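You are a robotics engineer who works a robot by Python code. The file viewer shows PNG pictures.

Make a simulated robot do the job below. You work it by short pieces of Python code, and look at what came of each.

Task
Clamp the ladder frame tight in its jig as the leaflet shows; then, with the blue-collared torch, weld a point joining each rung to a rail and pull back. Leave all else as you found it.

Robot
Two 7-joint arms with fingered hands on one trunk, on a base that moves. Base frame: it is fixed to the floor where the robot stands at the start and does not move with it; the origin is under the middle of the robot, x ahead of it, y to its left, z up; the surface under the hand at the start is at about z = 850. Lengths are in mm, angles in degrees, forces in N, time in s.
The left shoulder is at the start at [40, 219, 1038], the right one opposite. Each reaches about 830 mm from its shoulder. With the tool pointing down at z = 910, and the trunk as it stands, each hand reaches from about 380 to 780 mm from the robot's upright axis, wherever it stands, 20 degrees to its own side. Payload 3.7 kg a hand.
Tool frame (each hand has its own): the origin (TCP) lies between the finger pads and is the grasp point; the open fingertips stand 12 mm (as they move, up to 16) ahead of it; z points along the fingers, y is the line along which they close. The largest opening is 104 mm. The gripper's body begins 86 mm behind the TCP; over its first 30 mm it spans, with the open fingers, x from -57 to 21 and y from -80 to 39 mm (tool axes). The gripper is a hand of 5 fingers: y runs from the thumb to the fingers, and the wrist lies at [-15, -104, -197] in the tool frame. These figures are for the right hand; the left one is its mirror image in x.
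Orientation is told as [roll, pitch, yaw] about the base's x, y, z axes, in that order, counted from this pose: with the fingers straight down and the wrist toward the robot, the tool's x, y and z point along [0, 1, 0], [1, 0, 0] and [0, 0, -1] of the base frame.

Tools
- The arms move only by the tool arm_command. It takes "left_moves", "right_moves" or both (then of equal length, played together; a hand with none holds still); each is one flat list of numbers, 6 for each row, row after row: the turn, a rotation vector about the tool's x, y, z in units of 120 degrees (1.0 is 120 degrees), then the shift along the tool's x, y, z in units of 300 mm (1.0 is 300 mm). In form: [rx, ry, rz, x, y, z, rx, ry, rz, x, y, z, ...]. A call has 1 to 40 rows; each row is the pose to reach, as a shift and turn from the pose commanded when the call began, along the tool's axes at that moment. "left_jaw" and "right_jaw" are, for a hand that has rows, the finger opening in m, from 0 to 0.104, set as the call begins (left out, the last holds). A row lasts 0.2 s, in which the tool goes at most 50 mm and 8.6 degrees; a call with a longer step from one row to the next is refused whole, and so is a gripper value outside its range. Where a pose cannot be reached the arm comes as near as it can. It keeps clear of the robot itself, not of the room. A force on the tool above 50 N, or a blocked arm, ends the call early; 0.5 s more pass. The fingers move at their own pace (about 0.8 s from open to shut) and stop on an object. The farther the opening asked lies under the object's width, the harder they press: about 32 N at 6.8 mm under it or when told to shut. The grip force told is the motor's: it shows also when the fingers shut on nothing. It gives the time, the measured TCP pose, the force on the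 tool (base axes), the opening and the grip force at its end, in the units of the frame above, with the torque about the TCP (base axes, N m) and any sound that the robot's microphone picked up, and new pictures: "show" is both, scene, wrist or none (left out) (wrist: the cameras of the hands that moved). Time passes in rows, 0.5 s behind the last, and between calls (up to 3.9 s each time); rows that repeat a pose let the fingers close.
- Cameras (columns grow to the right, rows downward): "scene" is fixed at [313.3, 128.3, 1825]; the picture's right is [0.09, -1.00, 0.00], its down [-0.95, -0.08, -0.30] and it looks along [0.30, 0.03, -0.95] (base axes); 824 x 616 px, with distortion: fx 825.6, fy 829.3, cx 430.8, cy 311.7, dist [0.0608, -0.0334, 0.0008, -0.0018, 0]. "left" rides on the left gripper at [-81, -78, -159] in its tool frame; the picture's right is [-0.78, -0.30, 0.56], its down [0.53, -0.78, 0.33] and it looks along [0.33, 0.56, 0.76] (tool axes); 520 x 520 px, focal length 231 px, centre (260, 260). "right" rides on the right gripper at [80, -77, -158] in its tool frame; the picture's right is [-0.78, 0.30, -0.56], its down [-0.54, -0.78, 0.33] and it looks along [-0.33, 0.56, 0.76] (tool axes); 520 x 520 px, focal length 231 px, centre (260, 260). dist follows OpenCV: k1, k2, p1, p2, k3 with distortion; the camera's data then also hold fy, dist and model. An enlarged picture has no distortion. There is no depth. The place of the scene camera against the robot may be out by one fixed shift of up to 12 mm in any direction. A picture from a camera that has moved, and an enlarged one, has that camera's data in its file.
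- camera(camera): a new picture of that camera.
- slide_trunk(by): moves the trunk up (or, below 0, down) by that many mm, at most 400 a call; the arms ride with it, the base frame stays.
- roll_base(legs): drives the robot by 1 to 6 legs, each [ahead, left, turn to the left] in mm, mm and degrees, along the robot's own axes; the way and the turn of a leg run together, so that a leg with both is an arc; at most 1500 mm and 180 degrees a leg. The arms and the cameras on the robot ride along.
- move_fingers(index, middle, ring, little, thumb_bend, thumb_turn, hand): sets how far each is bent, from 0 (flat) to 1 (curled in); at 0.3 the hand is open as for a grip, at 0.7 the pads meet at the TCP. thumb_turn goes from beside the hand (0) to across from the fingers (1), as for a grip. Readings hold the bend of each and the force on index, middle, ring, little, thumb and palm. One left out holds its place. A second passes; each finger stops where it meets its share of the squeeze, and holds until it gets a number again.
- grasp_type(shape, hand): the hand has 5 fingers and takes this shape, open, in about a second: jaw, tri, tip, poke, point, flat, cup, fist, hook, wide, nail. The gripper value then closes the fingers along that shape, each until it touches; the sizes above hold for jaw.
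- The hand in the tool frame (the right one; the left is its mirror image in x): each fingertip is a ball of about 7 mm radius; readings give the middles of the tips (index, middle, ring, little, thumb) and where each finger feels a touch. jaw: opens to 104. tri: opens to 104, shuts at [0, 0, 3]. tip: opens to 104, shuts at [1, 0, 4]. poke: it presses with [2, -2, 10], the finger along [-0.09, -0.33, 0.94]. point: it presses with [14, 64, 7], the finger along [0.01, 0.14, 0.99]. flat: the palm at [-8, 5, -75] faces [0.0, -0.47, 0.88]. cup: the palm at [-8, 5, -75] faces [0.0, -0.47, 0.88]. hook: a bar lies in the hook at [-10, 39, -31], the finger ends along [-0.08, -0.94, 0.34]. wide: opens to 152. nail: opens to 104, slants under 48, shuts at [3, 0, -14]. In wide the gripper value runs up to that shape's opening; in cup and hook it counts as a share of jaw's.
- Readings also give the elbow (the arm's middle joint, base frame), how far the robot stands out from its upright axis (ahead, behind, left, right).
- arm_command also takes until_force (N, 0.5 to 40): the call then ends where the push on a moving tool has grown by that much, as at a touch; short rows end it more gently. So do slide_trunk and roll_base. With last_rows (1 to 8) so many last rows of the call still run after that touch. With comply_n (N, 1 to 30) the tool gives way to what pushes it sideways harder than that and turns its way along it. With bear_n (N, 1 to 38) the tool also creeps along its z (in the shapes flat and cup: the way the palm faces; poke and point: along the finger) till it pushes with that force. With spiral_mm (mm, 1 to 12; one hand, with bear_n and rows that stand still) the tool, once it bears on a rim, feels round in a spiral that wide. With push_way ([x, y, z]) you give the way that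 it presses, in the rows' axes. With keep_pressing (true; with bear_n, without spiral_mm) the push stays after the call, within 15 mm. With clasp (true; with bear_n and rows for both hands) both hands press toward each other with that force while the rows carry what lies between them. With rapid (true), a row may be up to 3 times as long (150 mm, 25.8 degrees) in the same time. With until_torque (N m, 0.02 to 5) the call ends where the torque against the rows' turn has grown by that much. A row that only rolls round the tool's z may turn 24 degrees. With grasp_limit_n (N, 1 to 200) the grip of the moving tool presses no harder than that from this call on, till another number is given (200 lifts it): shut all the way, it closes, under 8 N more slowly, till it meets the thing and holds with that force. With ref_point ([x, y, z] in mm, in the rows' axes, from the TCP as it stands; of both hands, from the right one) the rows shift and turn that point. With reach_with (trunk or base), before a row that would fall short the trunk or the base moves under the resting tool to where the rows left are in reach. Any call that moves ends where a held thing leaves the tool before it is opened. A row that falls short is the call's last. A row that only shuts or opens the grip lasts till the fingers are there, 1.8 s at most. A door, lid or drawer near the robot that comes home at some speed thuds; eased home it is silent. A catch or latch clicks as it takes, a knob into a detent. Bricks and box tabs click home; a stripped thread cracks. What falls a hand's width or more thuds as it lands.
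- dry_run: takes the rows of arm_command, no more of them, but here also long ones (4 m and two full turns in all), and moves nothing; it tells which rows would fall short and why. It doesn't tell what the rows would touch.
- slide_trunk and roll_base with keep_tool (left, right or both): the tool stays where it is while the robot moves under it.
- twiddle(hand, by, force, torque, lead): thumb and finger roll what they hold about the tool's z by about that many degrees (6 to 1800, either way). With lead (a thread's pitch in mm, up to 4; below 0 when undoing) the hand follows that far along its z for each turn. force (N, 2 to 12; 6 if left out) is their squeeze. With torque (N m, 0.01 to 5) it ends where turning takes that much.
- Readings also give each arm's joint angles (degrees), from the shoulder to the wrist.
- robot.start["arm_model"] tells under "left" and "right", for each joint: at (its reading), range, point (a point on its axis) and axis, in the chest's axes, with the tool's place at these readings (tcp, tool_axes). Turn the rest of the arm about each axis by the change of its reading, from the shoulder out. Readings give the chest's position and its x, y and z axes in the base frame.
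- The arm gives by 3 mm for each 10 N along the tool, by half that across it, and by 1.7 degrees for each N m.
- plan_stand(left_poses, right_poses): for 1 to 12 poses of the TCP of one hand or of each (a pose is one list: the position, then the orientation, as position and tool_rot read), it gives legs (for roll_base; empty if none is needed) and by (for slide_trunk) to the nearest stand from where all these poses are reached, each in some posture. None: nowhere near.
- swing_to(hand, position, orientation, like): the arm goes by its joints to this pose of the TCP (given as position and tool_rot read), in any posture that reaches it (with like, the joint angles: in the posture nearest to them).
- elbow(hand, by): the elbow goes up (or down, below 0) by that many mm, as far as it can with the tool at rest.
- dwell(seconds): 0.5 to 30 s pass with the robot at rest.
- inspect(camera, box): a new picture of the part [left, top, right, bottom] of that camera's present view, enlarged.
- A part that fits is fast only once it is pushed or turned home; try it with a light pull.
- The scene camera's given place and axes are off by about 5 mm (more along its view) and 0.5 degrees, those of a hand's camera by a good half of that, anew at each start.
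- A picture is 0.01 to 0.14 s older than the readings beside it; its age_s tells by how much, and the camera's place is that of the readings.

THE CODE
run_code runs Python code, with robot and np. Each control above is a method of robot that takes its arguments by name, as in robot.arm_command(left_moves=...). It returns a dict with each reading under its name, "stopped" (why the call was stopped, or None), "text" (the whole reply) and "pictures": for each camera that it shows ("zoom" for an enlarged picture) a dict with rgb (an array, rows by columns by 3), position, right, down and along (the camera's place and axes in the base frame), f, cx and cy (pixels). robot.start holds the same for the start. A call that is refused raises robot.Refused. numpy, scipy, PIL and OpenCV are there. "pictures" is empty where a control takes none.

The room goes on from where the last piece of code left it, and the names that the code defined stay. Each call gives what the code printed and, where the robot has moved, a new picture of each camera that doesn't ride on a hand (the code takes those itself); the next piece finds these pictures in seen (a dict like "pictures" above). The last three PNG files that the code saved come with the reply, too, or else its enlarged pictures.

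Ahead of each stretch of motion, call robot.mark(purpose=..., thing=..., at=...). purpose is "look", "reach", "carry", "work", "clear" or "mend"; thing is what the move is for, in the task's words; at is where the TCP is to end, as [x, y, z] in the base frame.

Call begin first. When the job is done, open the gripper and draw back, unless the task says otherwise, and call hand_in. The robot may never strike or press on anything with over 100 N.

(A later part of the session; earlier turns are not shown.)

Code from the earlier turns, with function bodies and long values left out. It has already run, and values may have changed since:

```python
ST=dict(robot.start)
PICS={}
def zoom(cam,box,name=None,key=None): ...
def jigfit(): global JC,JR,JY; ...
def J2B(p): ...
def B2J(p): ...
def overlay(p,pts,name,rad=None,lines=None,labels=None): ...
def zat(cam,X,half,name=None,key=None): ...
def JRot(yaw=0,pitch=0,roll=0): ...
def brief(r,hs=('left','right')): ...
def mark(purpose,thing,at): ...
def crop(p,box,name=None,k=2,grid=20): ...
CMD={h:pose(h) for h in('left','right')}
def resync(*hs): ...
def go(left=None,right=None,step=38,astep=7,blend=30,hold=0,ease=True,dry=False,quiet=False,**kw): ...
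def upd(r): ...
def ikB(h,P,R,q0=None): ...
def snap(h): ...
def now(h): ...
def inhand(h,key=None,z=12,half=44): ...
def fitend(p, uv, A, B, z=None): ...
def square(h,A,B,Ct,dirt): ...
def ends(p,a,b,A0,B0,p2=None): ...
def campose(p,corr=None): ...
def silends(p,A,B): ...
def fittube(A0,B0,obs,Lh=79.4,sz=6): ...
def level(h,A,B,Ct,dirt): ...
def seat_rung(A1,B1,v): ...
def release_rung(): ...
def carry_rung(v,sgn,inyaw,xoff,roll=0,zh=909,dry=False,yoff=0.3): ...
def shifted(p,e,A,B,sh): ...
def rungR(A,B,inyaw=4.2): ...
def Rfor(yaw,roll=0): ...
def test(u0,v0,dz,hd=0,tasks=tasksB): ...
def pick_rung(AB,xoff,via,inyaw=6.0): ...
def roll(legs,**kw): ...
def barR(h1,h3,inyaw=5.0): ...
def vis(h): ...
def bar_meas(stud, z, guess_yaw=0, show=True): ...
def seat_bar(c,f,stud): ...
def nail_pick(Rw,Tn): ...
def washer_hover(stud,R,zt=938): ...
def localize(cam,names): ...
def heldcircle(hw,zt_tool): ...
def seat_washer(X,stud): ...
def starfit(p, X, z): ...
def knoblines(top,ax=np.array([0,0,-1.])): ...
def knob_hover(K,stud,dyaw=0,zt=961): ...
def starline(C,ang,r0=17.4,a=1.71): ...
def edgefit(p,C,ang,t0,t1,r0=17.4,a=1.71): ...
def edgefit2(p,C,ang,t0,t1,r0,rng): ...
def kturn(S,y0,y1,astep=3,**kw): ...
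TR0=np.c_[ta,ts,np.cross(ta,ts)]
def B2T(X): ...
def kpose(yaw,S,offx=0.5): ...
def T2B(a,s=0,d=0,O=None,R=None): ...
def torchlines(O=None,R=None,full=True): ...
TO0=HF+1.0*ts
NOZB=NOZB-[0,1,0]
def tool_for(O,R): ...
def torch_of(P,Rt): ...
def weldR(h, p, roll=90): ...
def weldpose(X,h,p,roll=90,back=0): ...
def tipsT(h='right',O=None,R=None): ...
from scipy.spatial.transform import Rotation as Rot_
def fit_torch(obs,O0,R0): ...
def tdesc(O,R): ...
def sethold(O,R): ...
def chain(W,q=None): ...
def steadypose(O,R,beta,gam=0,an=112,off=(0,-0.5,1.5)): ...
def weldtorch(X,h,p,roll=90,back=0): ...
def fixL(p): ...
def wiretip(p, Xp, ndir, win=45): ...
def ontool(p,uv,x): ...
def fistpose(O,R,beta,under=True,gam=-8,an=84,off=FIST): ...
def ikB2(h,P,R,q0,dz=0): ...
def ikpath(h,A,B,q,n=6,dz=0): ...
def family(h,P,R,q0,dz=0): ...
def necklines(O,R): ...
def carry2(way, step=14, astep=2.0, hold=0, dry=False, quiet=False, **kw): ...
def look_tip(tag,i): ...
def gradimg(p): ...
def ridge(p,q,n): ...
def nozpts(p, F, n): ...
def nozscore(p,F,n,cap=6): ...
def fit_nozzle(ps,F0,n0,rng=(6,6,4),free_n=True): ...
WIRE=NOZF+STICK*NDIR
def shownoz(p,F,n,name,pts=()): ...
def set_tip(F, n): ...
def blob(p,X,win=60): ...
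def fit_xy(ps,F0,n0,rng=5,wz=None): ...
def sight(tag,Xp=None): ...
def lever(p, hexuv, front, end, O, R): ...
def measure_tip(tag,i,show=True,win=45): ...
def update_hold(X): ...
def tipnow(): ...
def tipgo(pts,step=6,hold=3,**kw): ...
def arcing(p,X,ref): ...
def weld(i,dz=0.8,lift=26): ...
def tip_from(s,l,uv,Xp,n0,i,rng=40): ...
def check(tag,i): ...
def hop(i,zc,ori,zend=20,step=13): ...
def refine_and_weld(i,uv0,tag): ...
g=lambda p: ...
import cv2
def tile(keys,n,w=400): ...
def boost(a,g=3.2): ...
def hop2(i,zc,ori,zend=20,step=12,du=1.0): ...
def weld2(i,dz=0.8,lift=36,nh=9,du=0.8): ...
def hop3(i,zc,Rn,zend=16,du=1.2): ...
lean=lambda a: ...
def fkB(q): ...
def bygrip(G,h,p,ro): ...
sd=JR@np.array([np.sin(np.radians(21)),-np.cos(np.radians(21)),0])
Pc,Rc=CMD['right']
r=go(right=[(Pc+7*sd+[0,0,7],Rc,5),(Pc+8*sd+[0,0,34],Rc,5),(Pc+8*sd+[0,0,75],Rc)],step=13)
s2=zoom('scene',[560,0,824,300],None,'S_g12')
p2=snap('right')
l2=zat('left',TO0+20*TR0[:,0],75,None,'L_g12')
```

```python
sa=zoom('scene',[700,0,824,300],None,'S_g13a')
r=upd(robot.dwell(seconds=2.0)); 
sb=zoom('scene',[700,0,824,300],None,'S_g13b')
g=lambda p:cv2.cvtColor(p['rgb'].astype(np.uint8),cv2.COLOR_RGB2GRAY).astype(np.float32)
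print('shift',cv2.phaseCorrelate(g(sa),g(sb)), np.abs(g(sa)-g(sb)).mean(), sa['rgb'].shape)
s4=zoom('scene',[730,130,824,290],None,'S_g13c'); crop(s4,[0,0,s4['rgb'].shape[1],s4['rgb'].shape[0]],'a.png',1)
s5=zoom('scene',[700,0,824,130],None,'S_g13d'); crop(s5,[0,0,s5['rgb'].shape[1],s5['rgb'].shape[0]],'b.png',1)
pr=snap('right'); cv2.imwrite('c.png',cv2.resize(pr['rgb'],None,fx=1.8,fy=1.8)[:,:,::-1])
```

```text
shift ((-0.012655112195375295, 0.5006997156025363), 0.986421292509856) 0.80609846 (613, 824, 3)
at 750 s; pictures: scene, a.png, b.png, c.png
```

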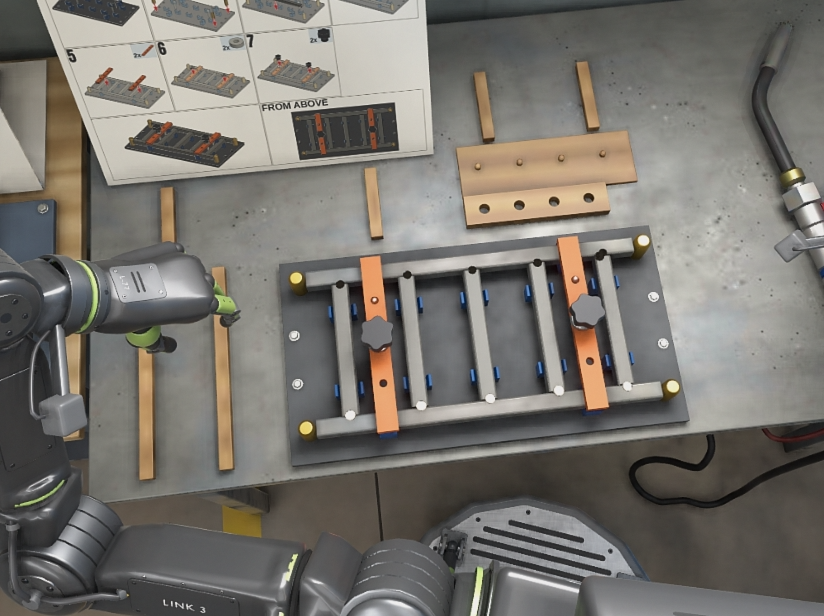

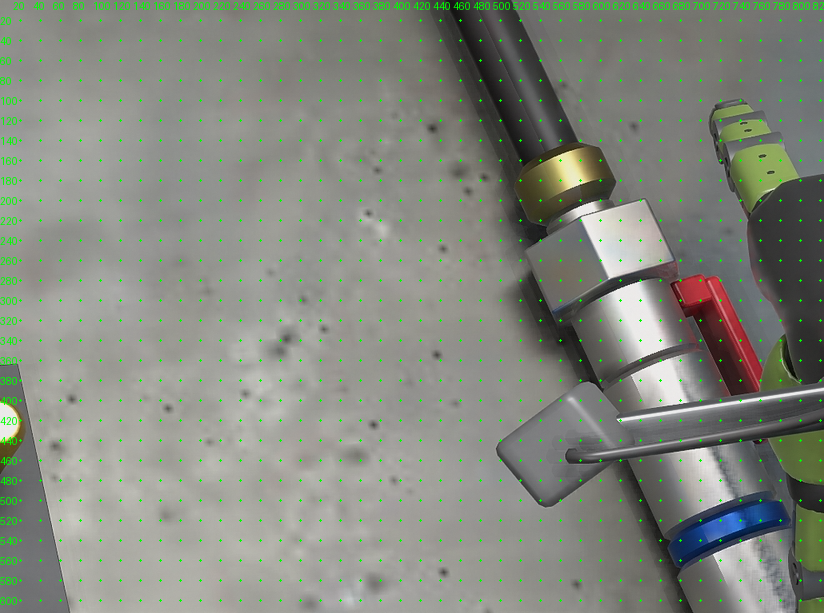

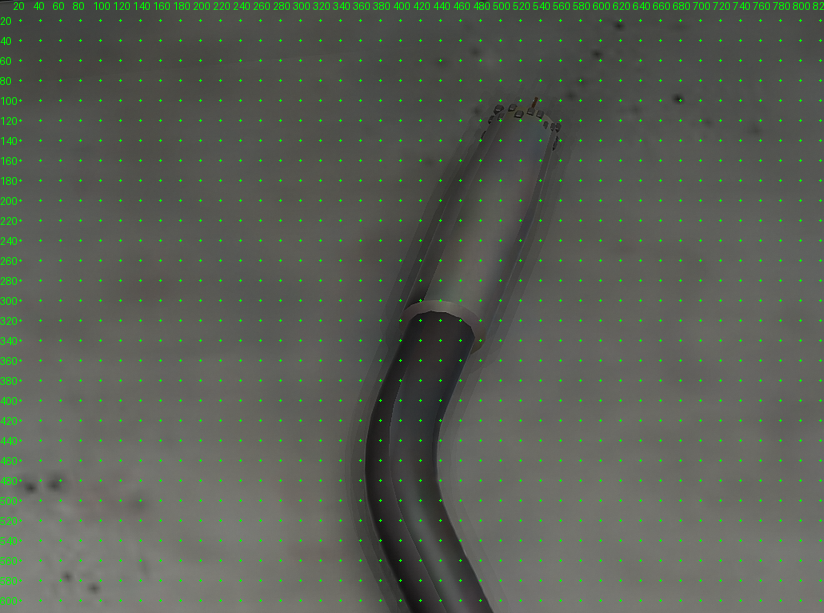

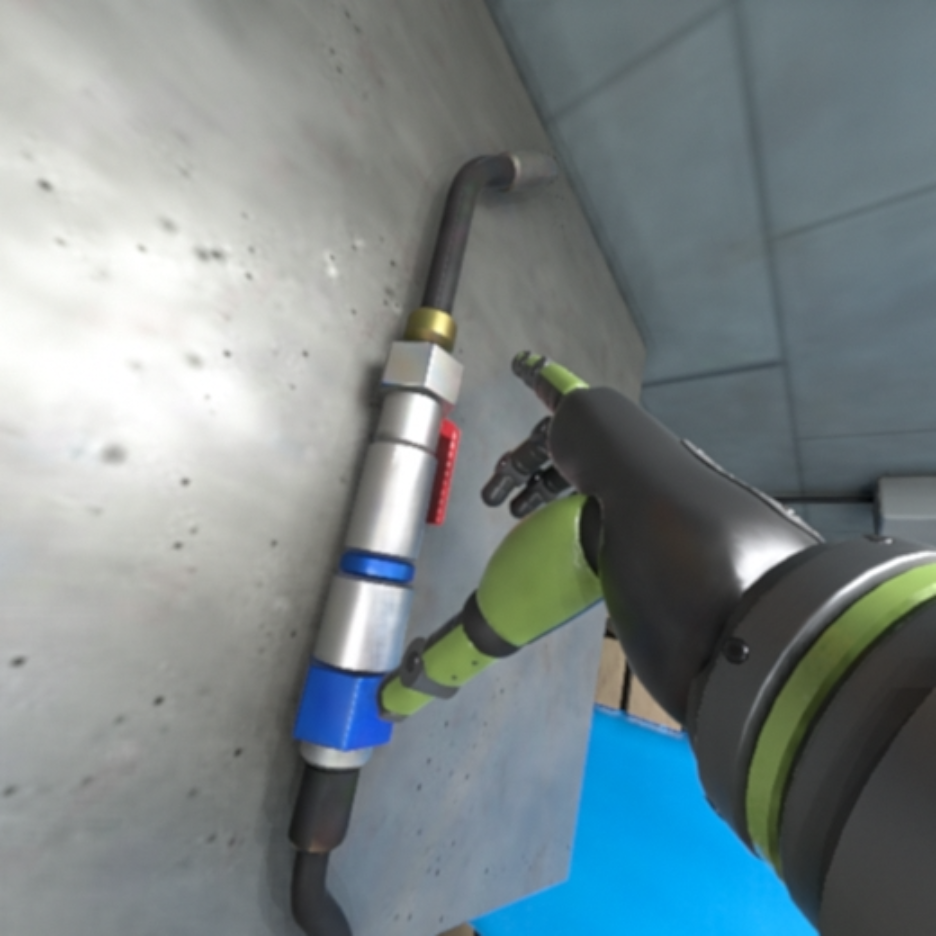

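```python
obs=[(s4,'F_L',(580,219)),(s4,'B_L',(611,280)),(s4,'F_R',(644,199)),(s4,'B_R',(676,259)),(s4,'F_Lm',(525,253)),(s4,'B_Lm',(553,315)),(s5,'nozb',(442,335)),(s5,'wire',(536,97)),
(pr,'F_L',(433/1.8,344/1.8),.5),(pr,'B_L',(425/1.8,385/1.8),.5),(pr,'bB_L',(345/1.8,750/1.8),.5),(pr,'bF_L',(361/1.8,677/1.8),.5),(pr,'bB_Lm',(295/1.8,738/1.8),.5)]
O10,R10_=fit_torch(obs,TO0,TR0); tdesc(O10,R10_); tdesc(TO0,TR0)
print('turn',np.degrees(Rot_.from_matrix(R10_@TR0.T).magnitude()))
for nm,p_ in (('hose end',[-210,0,0]),('blue hex',[-156,0,0]),('handle mid',[-90,0,0]),('front hex',[0,0,0]),('box centre',[20,35,0]),('bend',[147,0,0]),('nozzle',NOZB),('wire',WIRE)):
    p_=np.array(p_,float); dd=JR.T@(O10+R10_@p_-TO0-TR0@p_); print(nm,np.round(dd),round(np.linalg.norm(dd)))
overlay(pr,[],'a.png',lines=torchlines(O10,R10_))
print([k for k in PICS if 't0' in k or 't1' in k][:12])
```

```text
res [0.1 0.6 0.7 0.6 0.6 0.2 0.3 0.3 0.7 0.6 0.4 0.4 0.7]
O [ 134.67 -431.7   869.53] head 10.0 pitch 0.5 s down -2.2 wire [ 394.66 -476.55  870.96] nozf [ 384.45 -470.26  870.72]
O [ 153.72 -411.48  869.5 ] head 27.7 pitch -0.0 s down -0.0 wire [ 415.09 -375.58  869.5 ] nozf [ 403.45 -372.67  869.5 ]
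turn 17.753305592986898
hose end [-40.  41.   2.] 57
blue hex [-34.  25.   1.] 43
handle mid [-28.   6.   1.] 29
front hex [-19. -20.   0.] 28
box centre [-27. -29.   1.] 40
bend [ -5. -63.  -1.] 63
nozzle [-10. -77.  -0.] 78
wire [ -20. -101.    1.] 103
['R_t0', 'S_t1', 'R_t1', 'R_t10', 'S_t10', 'L_t10', 'R_t11', 'S_t11', 'L_t11', 'R_t11b', 'S_t12', 'R_t12b']
at 750 s; pictures: a.png
```

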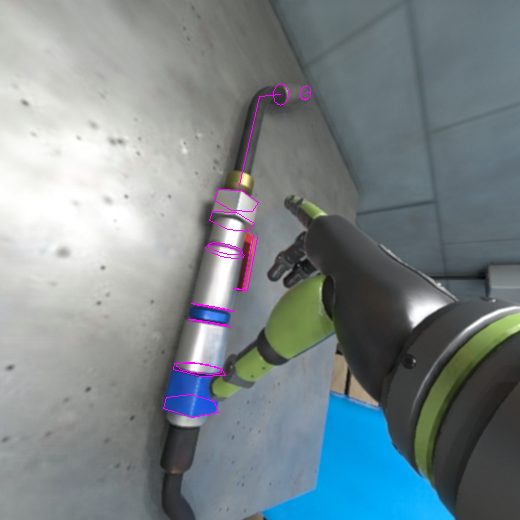

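```python
RP=JRot(-18,-20,0); ball=np.array([2.6,0.3,3.4])
def poke_at(X,z): X=np.array(X,float).copy(); X[2]=z; return X-RP@ball
A_in=O10+R10_@np.array([133,36,0.]); B_in=TO0+TR0@np.array([141,16.5,0.]); print(B2J(A_in),B2J(B_in),'finger dir',JR.T@RP@np.array([-0.09,-0.33,0.94]))
resync('right'); Pc,Rc=CMD['right']
WA=[(Pc+[0,0,45],Rc,25),(poke_at(A_in,935),RP)]
WB=[(poke_at(A_in,868),RP,8),(poke_at(B_in,868),RP)]
for w in WA+WB: print(B2J(w[0]),ikB('right',w[0],w[1])[:3])
d=go(right=WA+WB,step=30,astep=5,dry=True)
```

```text
[ 271.91 -443.96  869.84] [ 286.27 -360.66  869.5 ] finger dir [-0.02 -0.09 -1.  ]
[  61.58 -464.4   947.  ] (array([ 115.,   37., -104.,   91., -105.,   80., -143.]), np.float64(0.0), 29)
[ 269.74 -445.98  938.09] (array([ 102.,   18., -103.,   54., -115.,   45., -130.]), np.float64(0.0), 41)
[ 269.74 -445.98  871.09] (array([  97.,   18., -106.,   55., -123.,   40., -122.]), np.float64(0.0), 41)
[ 284.09 -362.68  871.09] (array([  97.,    9., -107.,   54., -126.,   45., -113.]), np.float64(0.0), 32)
16 rows; every row is in reach
right fingertips at the last pose, as now bent (base frame): [[1016.0, -209.0, 926.0], [964.0, -226.0, 878.0], [961.0, -242.0, 882.0], [957.0, -257.0, 894.0], [865.0, -198.0, 849.0]]
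at 750 s; pictures: scene
```

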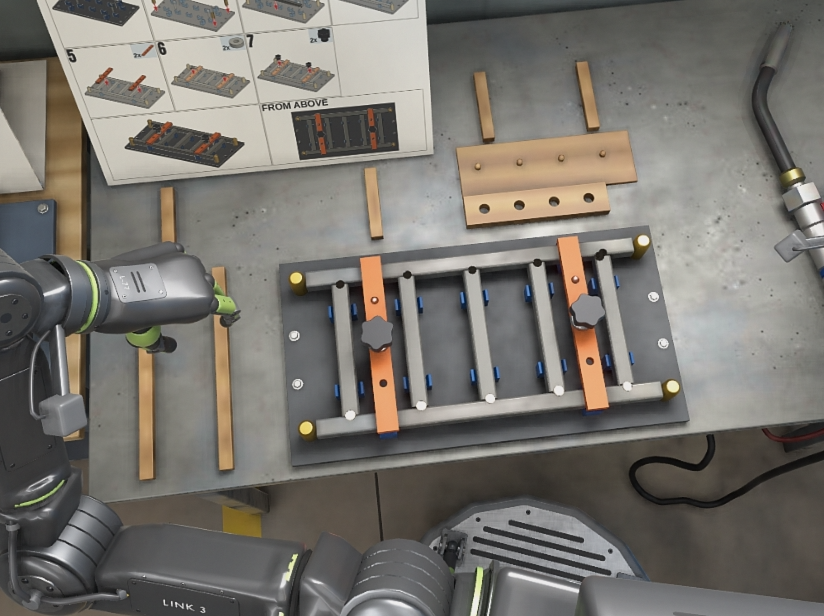

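```python
WA=[(Pc+[0,0,55],Rc,28),(poke_at(A_in,950),RP)]
mark('mend','blue-collared torch',WA[-1][0])
r=go(right=WA,step=30,astep=5); print(r.get('heard'),ST['right_touch'])
if not r['stopped']:
    r=upd(robot.grasp_type(shape='poke',hand='right')); print(r['right_fingertips'],r['right_finger forces'])
    P,Rt=now('right'); print('tips J',[np.round(B2J(P+Rt@np.array(t))).tolist() for t in ST['right_fingertips']])
    s2=zoom('scene',[600,0,824,240],None,'S_g14'); overlay(s2,[np.r_[A_in[:2],868],np.r_[B_in[:2],868]],'a.png',lines=torchlines(O10,R10_))
    p2=inhand('right','R_g14',z=40,half=110); overlay(p2,[np.r_[A_in[:2],868],np.r_[B_in[:2],868],P+Rt@np.array(ST['right_fingertips'][0])],'b.png',lines=torchlines(O10,R10_))
```

```text
t 753.5 stopped: None
  right J [ 270.33 -447.73  953.2 ] rot [  0.2  -20.2  -18.03] F [-0.02 -0.1   0.  ] T [ 0.03 -0.01 -0.03] gap 154.6 grip 0.1 ff [0.1, 0.0, 0.0, 0.0, 0.0, 0.0] q [ 107.   17. -111.   53. -107.   42. -130.]
  > right joints allow a turn about the tool's z of: [50.0, -20.0]
None [None, None, None, None, None]
[[1.1, 6.3, 5.1], [-8.9, -3.9, -41.9], [-24.8, -7.4, -50.1], [-39.2, -9.8, -57.1], [10.2, 0.1, -38.6]] [0.1, 0.0, 0.0, 0.0, 0.0, 0.0]
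tips J [[278.0, -448.0, 950.0], [250.0, -450.0, 991.0], [240.0, -463.0, 997.0], [231.0, -476.0, 1003.0], [261.0, -434.0, 989.0]]
at 755 s; pictures: scene, a.png, b.png
```

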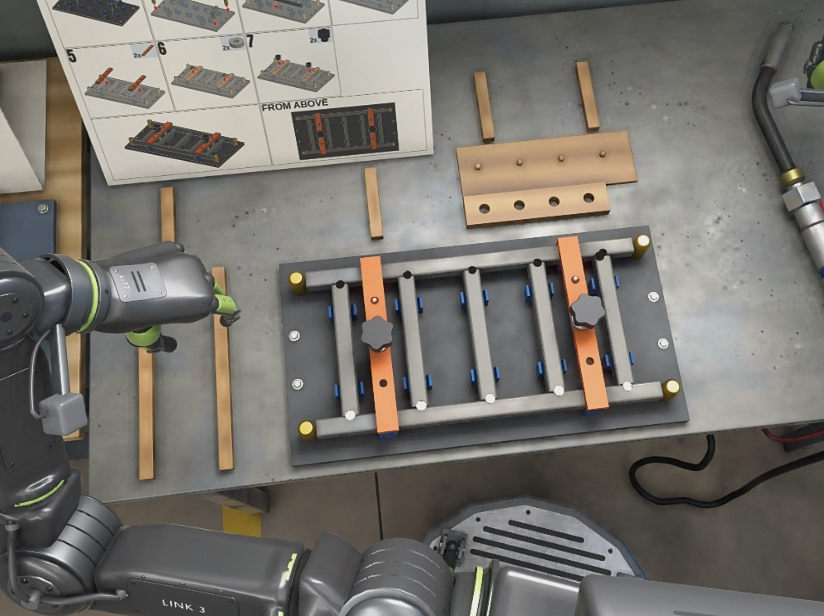

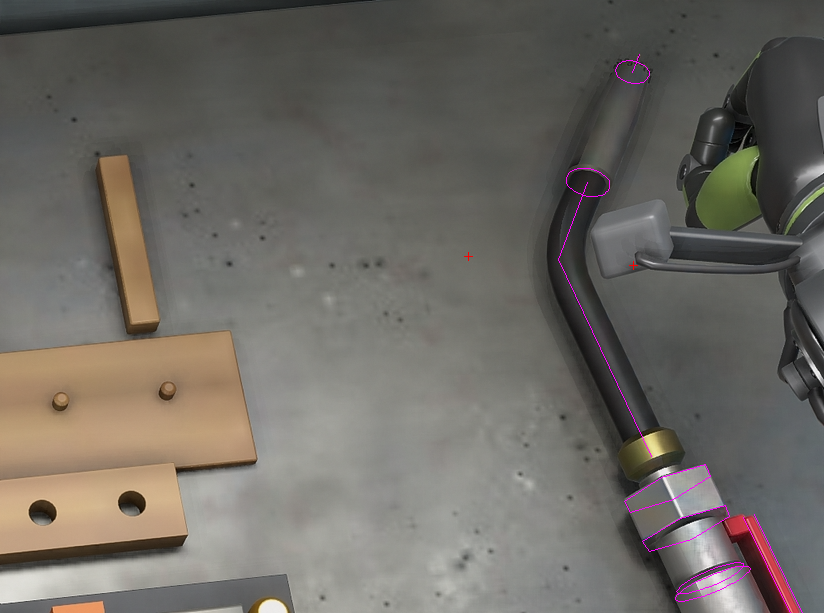

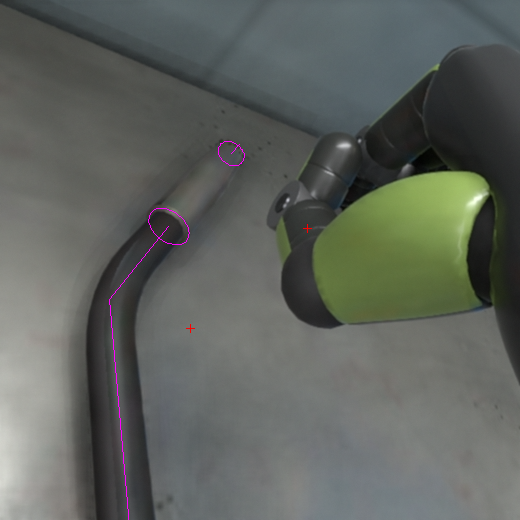

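```python
ball=np.array([1.1,6.3,5.1]); resync('right')
A2=O10+R10_@np.array([137,30,0.])
WB=[(poke_at(A_in,890),RP,10),(poke_at(A2,866),RP,6),(poke_at(B_in,866),RP)]
mark('mend','blue-collared torch',WB[-1][0])
r=go(right=WB[:2],step=22,hold=0,quiet=True); print(r['stopped'],r['right_force'],r['right_finger forces'],B2J(r['right_position']))
if not r['stopped'] and np.linalg.norm(r['right_force'])<2.5:
    r=go(right=WB[2:],step=9,hold=0); print(r.get('heard'),ST['right_touch'])
s2=zoom('scene',[560,0,824,300],None,'S_g15'); overlay(s2,[],'a.png',lines=torchlines(TO0,TR0))
l2=zat('left',TO0+20*TR0[:,0],75,None,'L_g15'); overlay(l2,[],'c.png',lines=torchlines(TO0,TR0))
```

```text
None [0.2, 0.4, -0.2] [0.0, 0.0, 0.1, 0.1, 0.0, 0.0] [ 267.56 -435.1   868.7 ]
t 759.3 stopped: None
  right J [ 278.47 -360.55  867.9 ] rot [ -0.1  -19.9  -18.03] F [-1.45 -2.05 -0.2 ] T [-0.01  0.01  0.  ] gap 0.1 grip 0.1 ff [2.5, 0.0, 0.1, 0.0, 0.0, 0.0] q [ 101.    9. -114.   58. -123.   44. -108.]
  > right joints allow a turn about the tool's z of: [50.0, -20.0]
None [[8.4, 1.2, -0.6], None, None, None, None]
at 759 s; pictures: scene, a.png, c.png
```

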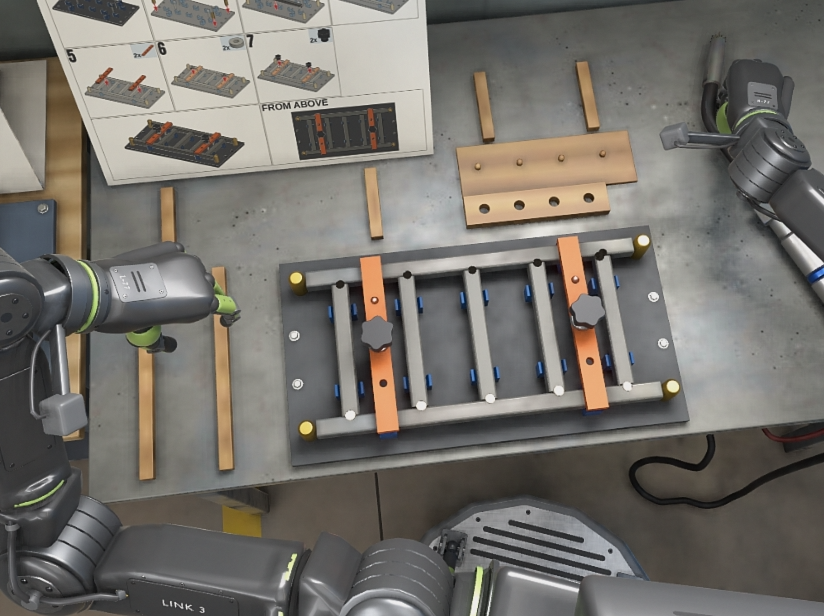

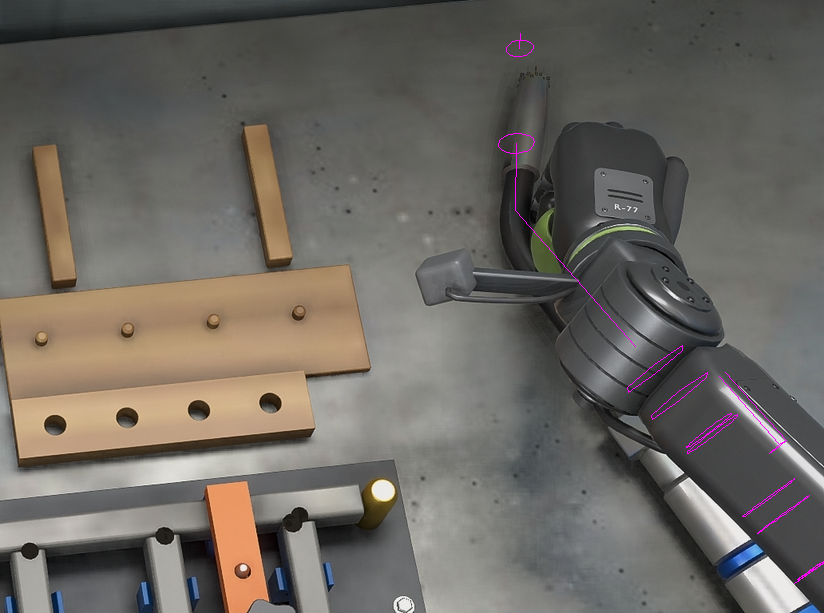

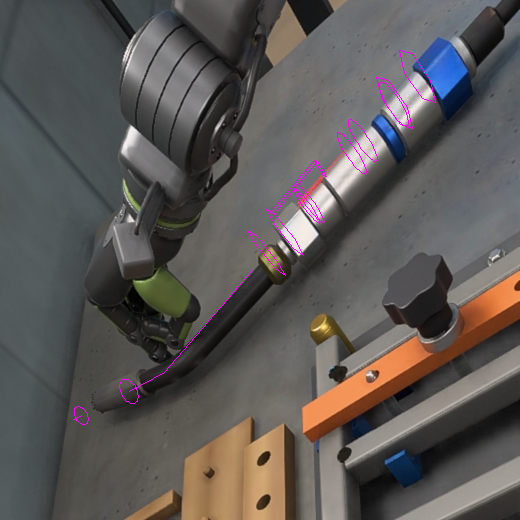

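```python
l6=zat('left',TO0-80*TR0[:,0],42,None,'L_g15b'); crop(l6,[0,0,520,520],'a.png',2)
s6=zoom('scene',[680,10,780,110],None,'S_g15b'); crop(s6,[0,0,s6['rgb'].shape[1],s6['rgb'].shape[0]],'b.png',1)
s7=zoom('scene',[724,195,824,295],None,'S_g15c'); crop(s7,[0,0,s7['rgb'].shape[1],s7['rgb'].shape[0]],'c.png',1)
```

```text
at 759 s; pictures: a.png, b.png, c.png
```

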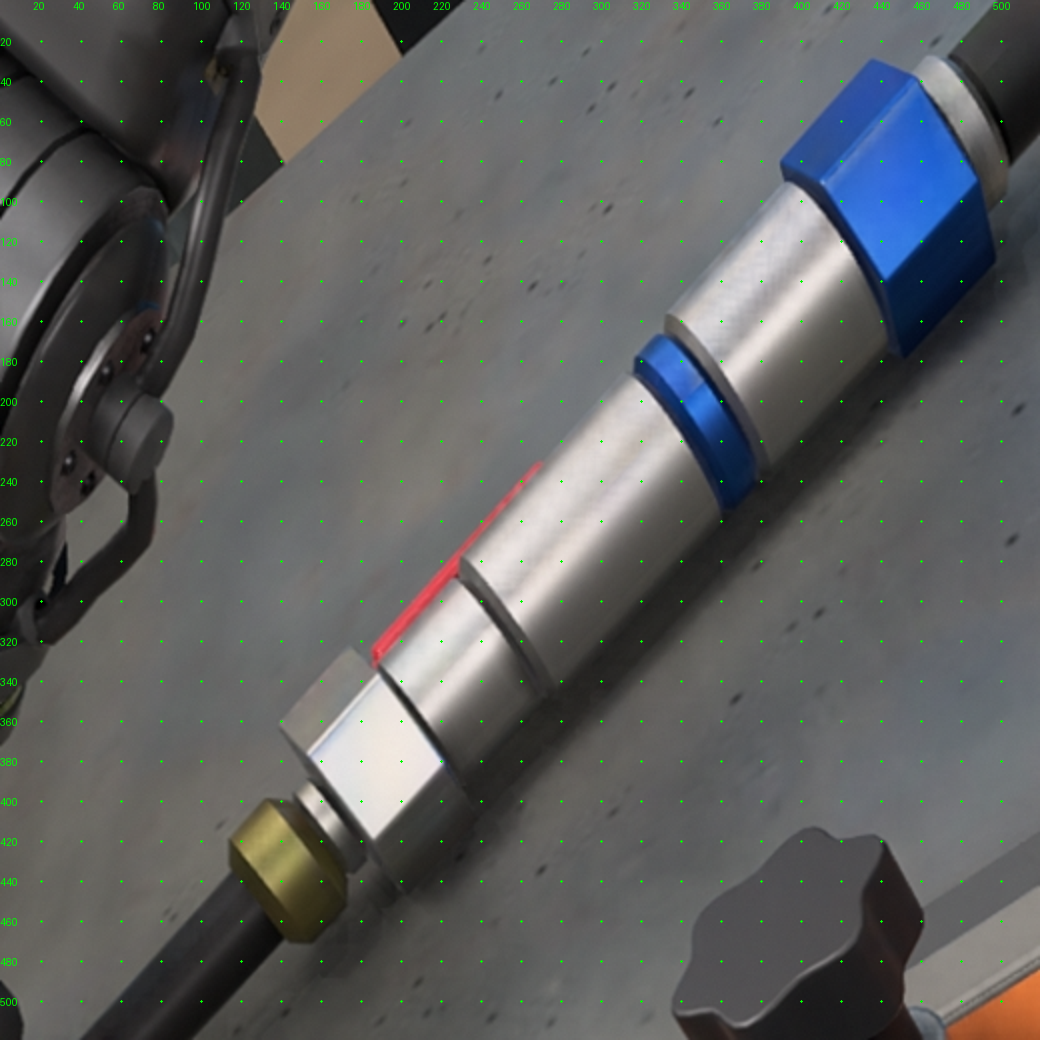

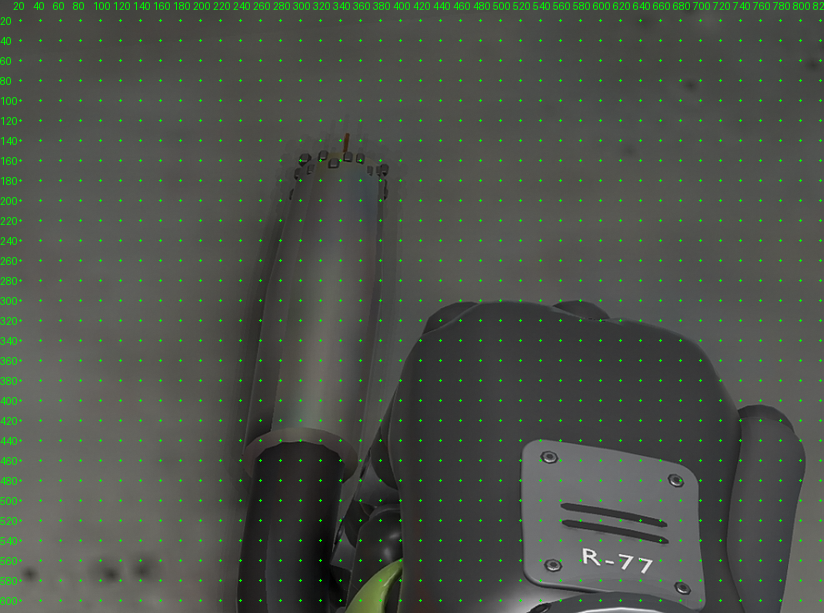

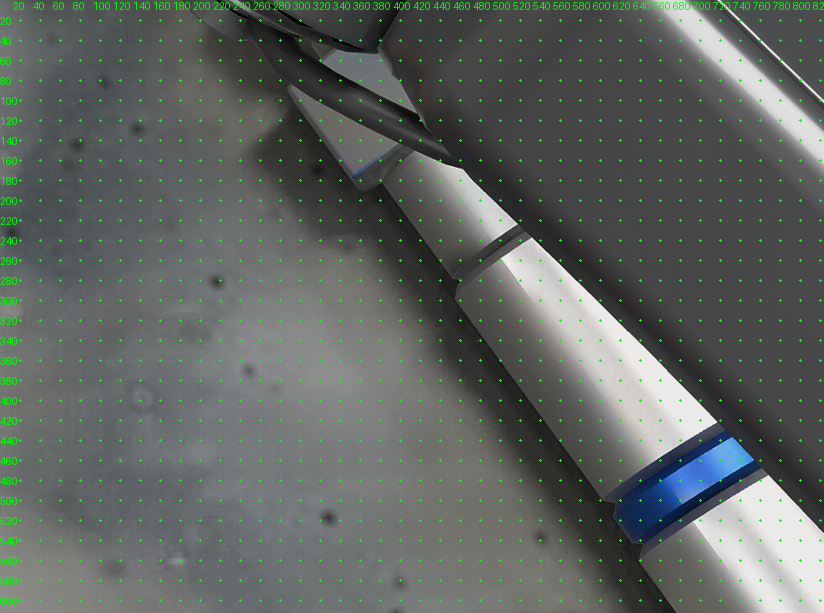

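```python
obs=[(l6,'F_L',(153,377)),(l6,'B_L',(190,338)),(l6,'F_Lm',(186,419)),(l6,'B_Lm',(221,381)),(l6,'bF_L',(410,91)),(l6,'bB_L',(459,39)),(l6,'bF_Lm',(441,140)),(l6,'bB_Lm',(487,89)),
(s6,'wire',(347,133)),(s6,'nozb',(300,463)),(s7,'F_Lm',(287,87)),(s7,'B_Lm',(351,178))]
O11,R11=fit_torch(obs,TO0,TR0); tdesc(O11,R11)
def offs(O_,R_):
    print('turn',round(np.degrees(Rot_.from_matrix(R_@TR0.T).magnitude()),1))
    for nm,p_ in (('hose end',[-210,0,0]),('blue hex',[-156,0,0]),('handle mid',[-90,0,0]),('front hex',[0,0,0]),('bend',[147,0,0]),('wire',WIRE)):
        p_=np.array(p_,float); dd=JR.T@(O_+R_@p_-TO0-TR0@p_); print(nm,np.round(dd),round(np.linalg.norm(dd)))
offs(O11,R11); print(tipsT('right',O11,R11)[0])
```

```text
res [0.3 1.  1.1 0.9 1.1 1.5 1.4 1.6 0.4 0.6 0.9 1.5]
O [ 127.36 -393.18  869.75] head 22.3 pitch 0.7 s down 0.1 wire [ 390.92 -381.7   866.33] nozf [ 379.6  -377.72  866.46]
turn 5.4
hose end [-35.  36.   3.] 50
blue hex [-32.  31.   2.] 45
handle mid [-30.  26.   1.] 40
front hex [-26.  18.   0.] 32
bend [-21.   6.  -2.] 21
wire [-24.  -6.  -3.] 25
[156.   26.2   2.9]
at 759 s; pictures: none, as the robot has not moved
```

```python
resync('right'); Pc,Rc=CMD['right']; back=R11@np.array([-0.5,0.85,0])*8
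C0_=O11+R11@np.array([-108,-42,0.]); C1_=O11+R11@np.array([-103,-32,0.]); C2_=TO0+TR0@np.array([-99,-21.5,0.])
WC=[(Pc+back+[0,0,4],RP,4),(Pc+back+[0,0,55],RP,22),(poke_at(C0_,920),RP,22),(poke_at(C0_,882),RP,6),(poke_at(C1_,866),RP)]
print([np.round(B2J(w[0])).tolist() for w in WC],B2J(poke_at(C2_,866)))
d=go(right=WC+[(poke_at(C2_,866),RP)],step=26,dry=True)
if 'every row is in reach' in d['text']:
    mark('mend','blue-collared torch',poke_at(C2_,866))
    r=go(right=WC,step=26,hold=0,quiet=True); print(r['stopped'],r['right_force'],r['right_finger forces'],B2J(r['right_position']))
    if not r['stopped'] and np.linalg.norm(r['right_force'])<2.5:
        r=go(right=[(poke_at(C2_,866),RP)],step=7,hold=0); print(r.get('heard'),ST['right_touch'])
s2=zoom('scene',[560,0,824,300],None,'S_g16'); overlay(s2,[],'a.png',lines=torchlines(TO0,TR0))
l2=zat('left',TO0+20*TR0[:,0],75,None,'L_g16'); overlay(l2,[],'c.png',lines=torchlines(TO0,TR0))
```

```text
[[277.0, -368.0, 872.0], [277.0, -368.0, 923.0], [4.0, -394.0, 923.0], [4.0, -394.0, 885.0], [12.0, -401.0, 869.0]] [  48.42 -437.07  868.64]
19 rows; every row is in reach
right fingertips at the last pose, as now bent (base frame): [[717.0, -328.0, 866.0], [696.0, -337.0, 912.0], [688.0, -352.0, 918.0], [683.0, -364.0, 924.0], [700.0, -322.0, 906.0]]
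None [0.6, -0.1, -0.5] [0.1, 0.0, 0.0, 0.1, 0.1, 0.1] [  12.98 -399.87  868.  ]
t 766.1 stopped: None
  right J [  48.55 -437.35  869.9 ] rot [ -0.1  -19.9  -18.03] F [-0.34  1.81  1.3 ] T [-0.02 -0.02  0.03] gap 0.1 grip 0.0 ff [2.4, 0.0, 0.0, 0.1, 0.0, 0.0] q [ 116.   51. -122.  120. -143.   56.  -90.]
  > right joints allow a turn about the tool's z of: [310.0, -40.0]
None [[-2.5, 7.6, -1.2], None, None, None, None]
at 766 s; pictures: scene, a.png, c.png
```

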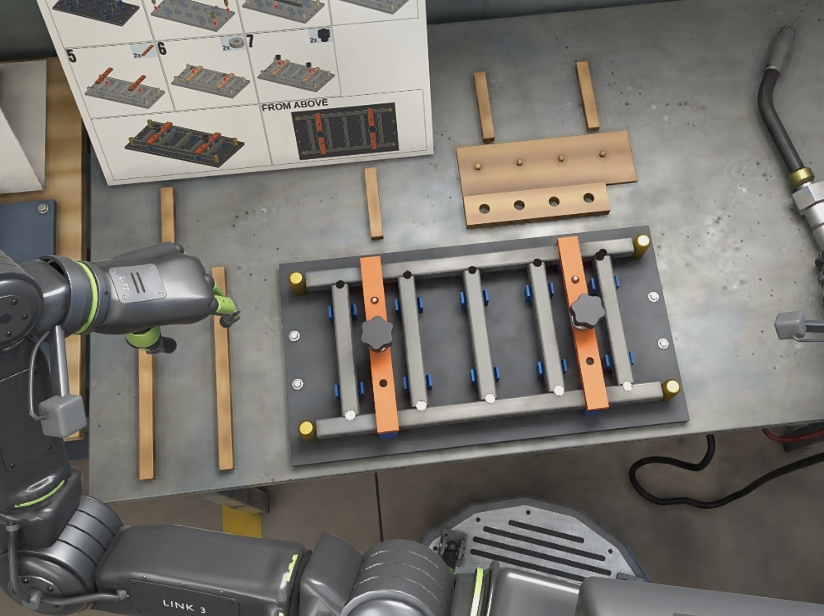

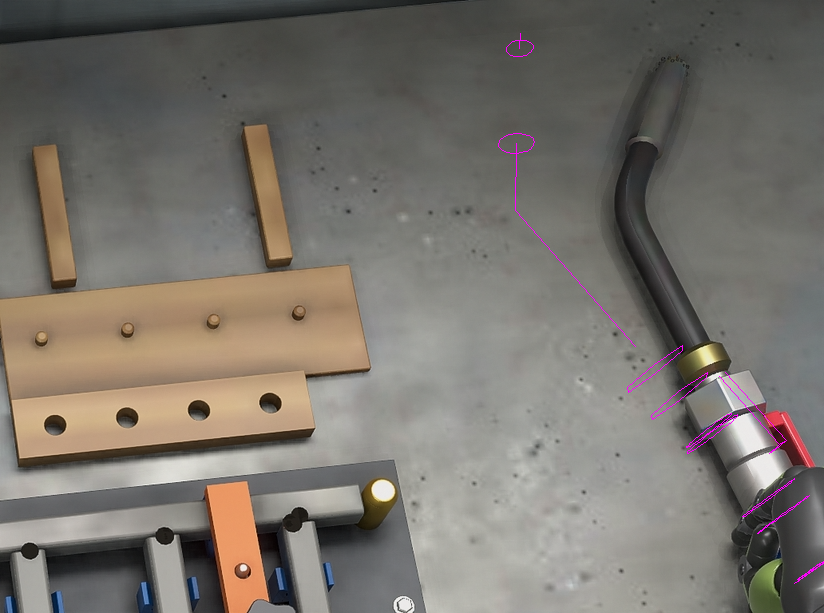

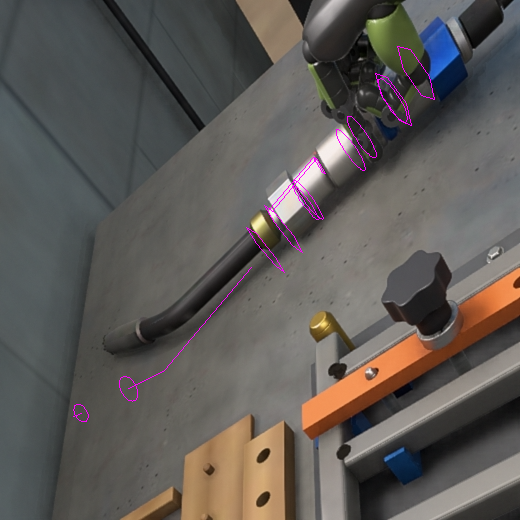

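```python
l6=zat('left',TO0-110*TR0[:,0],52,None,'L_g16b'); crop(l6,[0,0,520,520],'a.png',2)
s6=zoom('scene',[724,10,824,110],None,'S_g16b'); crop(s6,[0,0,s6['rgb'].shape[1],s6['rgb'].shape[0]],'b.png',1)
s7=zoom('scene',[724,150,824,250],None,'S_g16c'); crop(s7,[0,0,s7['rgb'].shape[1],s7['rgb'].shape[0]],'c.png',1)
pr=snap('right')
```

```text
at 766 s; pictures: a.png, b.png, c.png
```

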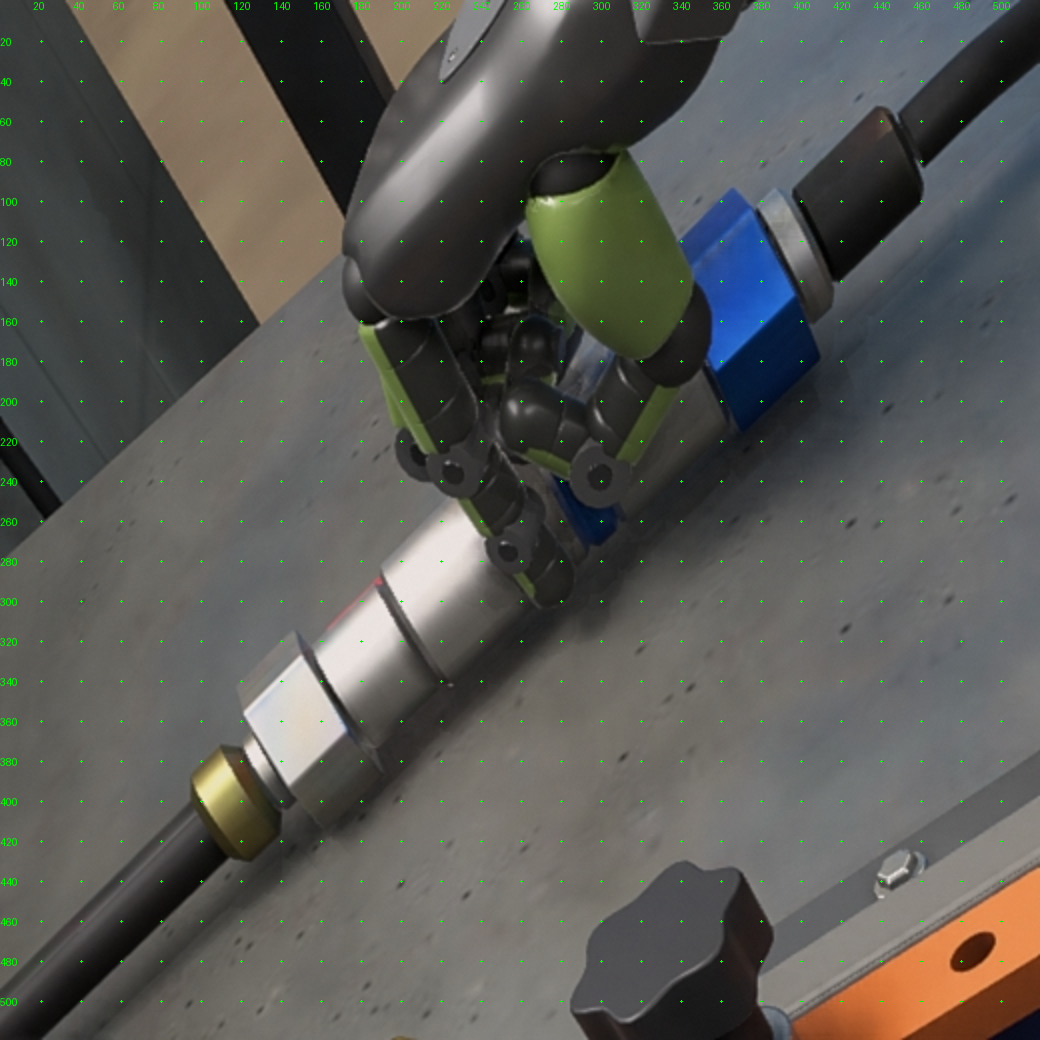

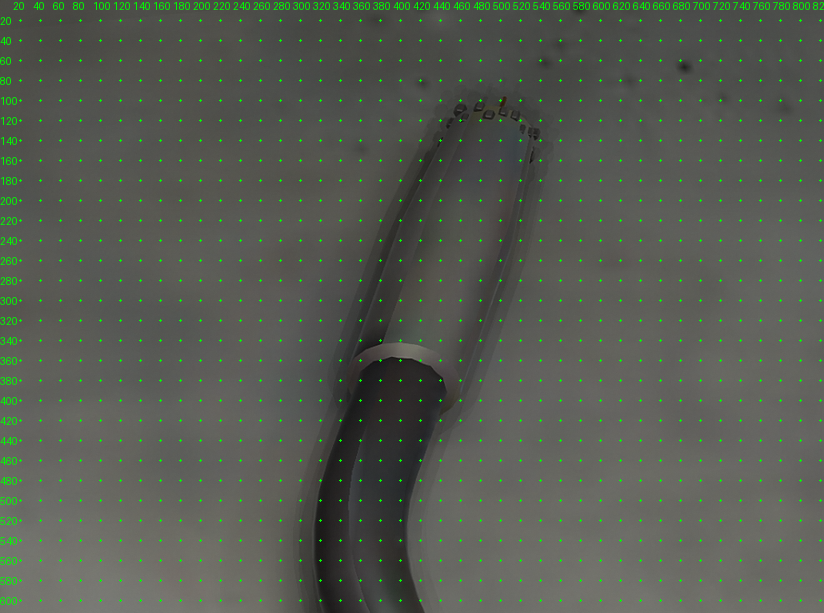

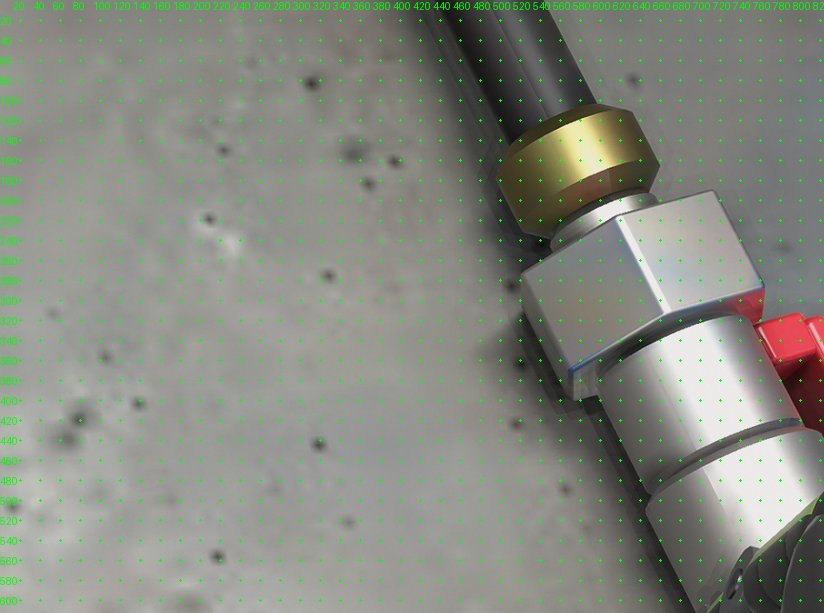

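```python
obs=[(l6,'F_L',(121,355)),(l6,'B_L',(151,326)),(l6,'F_Lm',(145,395)),(l6,'B_Lm',(175,366)),(l6,'bB_L',(377,104)),(l6,'bF_Lm',(357,183)),(l6,'bB_Lm',(397,143)),
(s6,'wire',(503,97)),(s6,'nozb',(405,381)),(s7,'F_Lm',(520,273)),(s7,'B_Lm',(569,371)),(s7,'F_L',(616,217)),(s7,'B_L',(667,313)),(s7,'F_R',(712,190)),(s7,'B_R',(764,285))]
O12,R12=fit_torch(obs,TO0,TR0); tdesc(O12,R12); offs(O12,R12); print(tipsT('right',O12,R12))
resync('right'); T_=lambda a,s_: O12+R12@np.array([a,s_,0.])
D1=TO0+TR0@np.array([-181,-9,0.])
WD=[(poke_at(T_(-95,-46),868),RP,10),(poke_at(T_(-192,-46),868),RP,10),(poke_at(T_(-191,-28),865),RP)]
print([np.round(B2J(w[0])).tolist() for w in WD],B2J(poke_at(D1,865)))
d=go(right=WD+[(poke_at(D1,865),RP)],step=20,dry=True)
if 'every row is in reach' in d['text']:
    mark('mend','blue-collared torch',poke_at(D1,865))
    r=go(right=WD,step=20,hold=0,quiet=True); print(r['stopped'],r['right_force'],r['right_finger forces'],B2J(r['right_position']))
    if not r['stopped'] and np.linalg.norm(r['right_force'])<2.5:
        r=go(right=[(poke_at(D1,865),RP)],step=7,hold=0); print(r.get('heard'),ST['right_touch'])
s2=zoom('scene',[560,0,824,300],None,'S_g17'); overlay(s2,[],'a.png',lines=torchlines(TO0,TR0))
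l2=zat('left',TO0+0*TR0[:,0],80,None,'L_g17'); overlay(l2,[],'c.png',lines=torchlines(TO0,TR0))
```

```text
res [0.9 0.7 1.5 1.2 2.8 1.5 2.2 0.3 1.2 0.5 0.3 0.3 0.5 0.5 0.2]
O [ 134.6  -443.32  870.44] head 11.2 pitch 1.4 s down 3.9 wire [ 395.16 -482.91  858.26] nozf [ 384.84 -476.82  859.02]
turn 17.0
hose end [-39.  25.   6.] 47
blue hex [-34.  10.   5.] 36
handle mid [-28.  -7.   3.] 29
front hex [-19. -32.   1.] 37
bend [ -5. -72.  -3.] 72
wire [ -20. -107.  -11.] 110
[[ -81.1  -25.8    8.1]
 [-106.   -28.9  -37.2]
 [-119.4  -18.6  -43.2]
 [-128.7  -10.5  -49.1]
 [ -96.3  -40.5  -31. ]]
[[25.0, -415.0, 871.0], [-70.0, -434.0, 871.0], [-66.0, -452.0, 868.0]] [ -18.41 -486.2   867.64]
12 rows; every row is in reach
right fingertips at the last pose, as now bent (base frame): [[663.0, -390.0, 864.0], [641.0, -399.0, 910.0], [632.0, -414.0, 916.0], [627.0, -426.0, 922.0], [644.0, -384.0, 904.0]]
None [-0.5, 0.5, -0.6] [0.0, 0.1, 0.0, 0.1, 0.1, 0.1] [ -66.5  -450.55  867.6 ]
t 771.1 stopped: None
  right J [ -20.32 -483.72  866.3 ] rot [  0.   -19.8  -18.13] F [-5.16  0.26 -0.7 ] T [ 0.02 -0.05  0.03] gap 0.1 grip 0.1 ff [5.9, 0.0, 0.1, 0.1, 0.0, 0.0] q [ 120.   69. -124.  129. -143.   54. -101.]
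  > right joints allow a turn about the tool's z of: [310.0, -30.0]
None [[5.8, 8.5, -9.3], None, None, None, None]
at 771 s; pictures: scene, a.png, c.png
```

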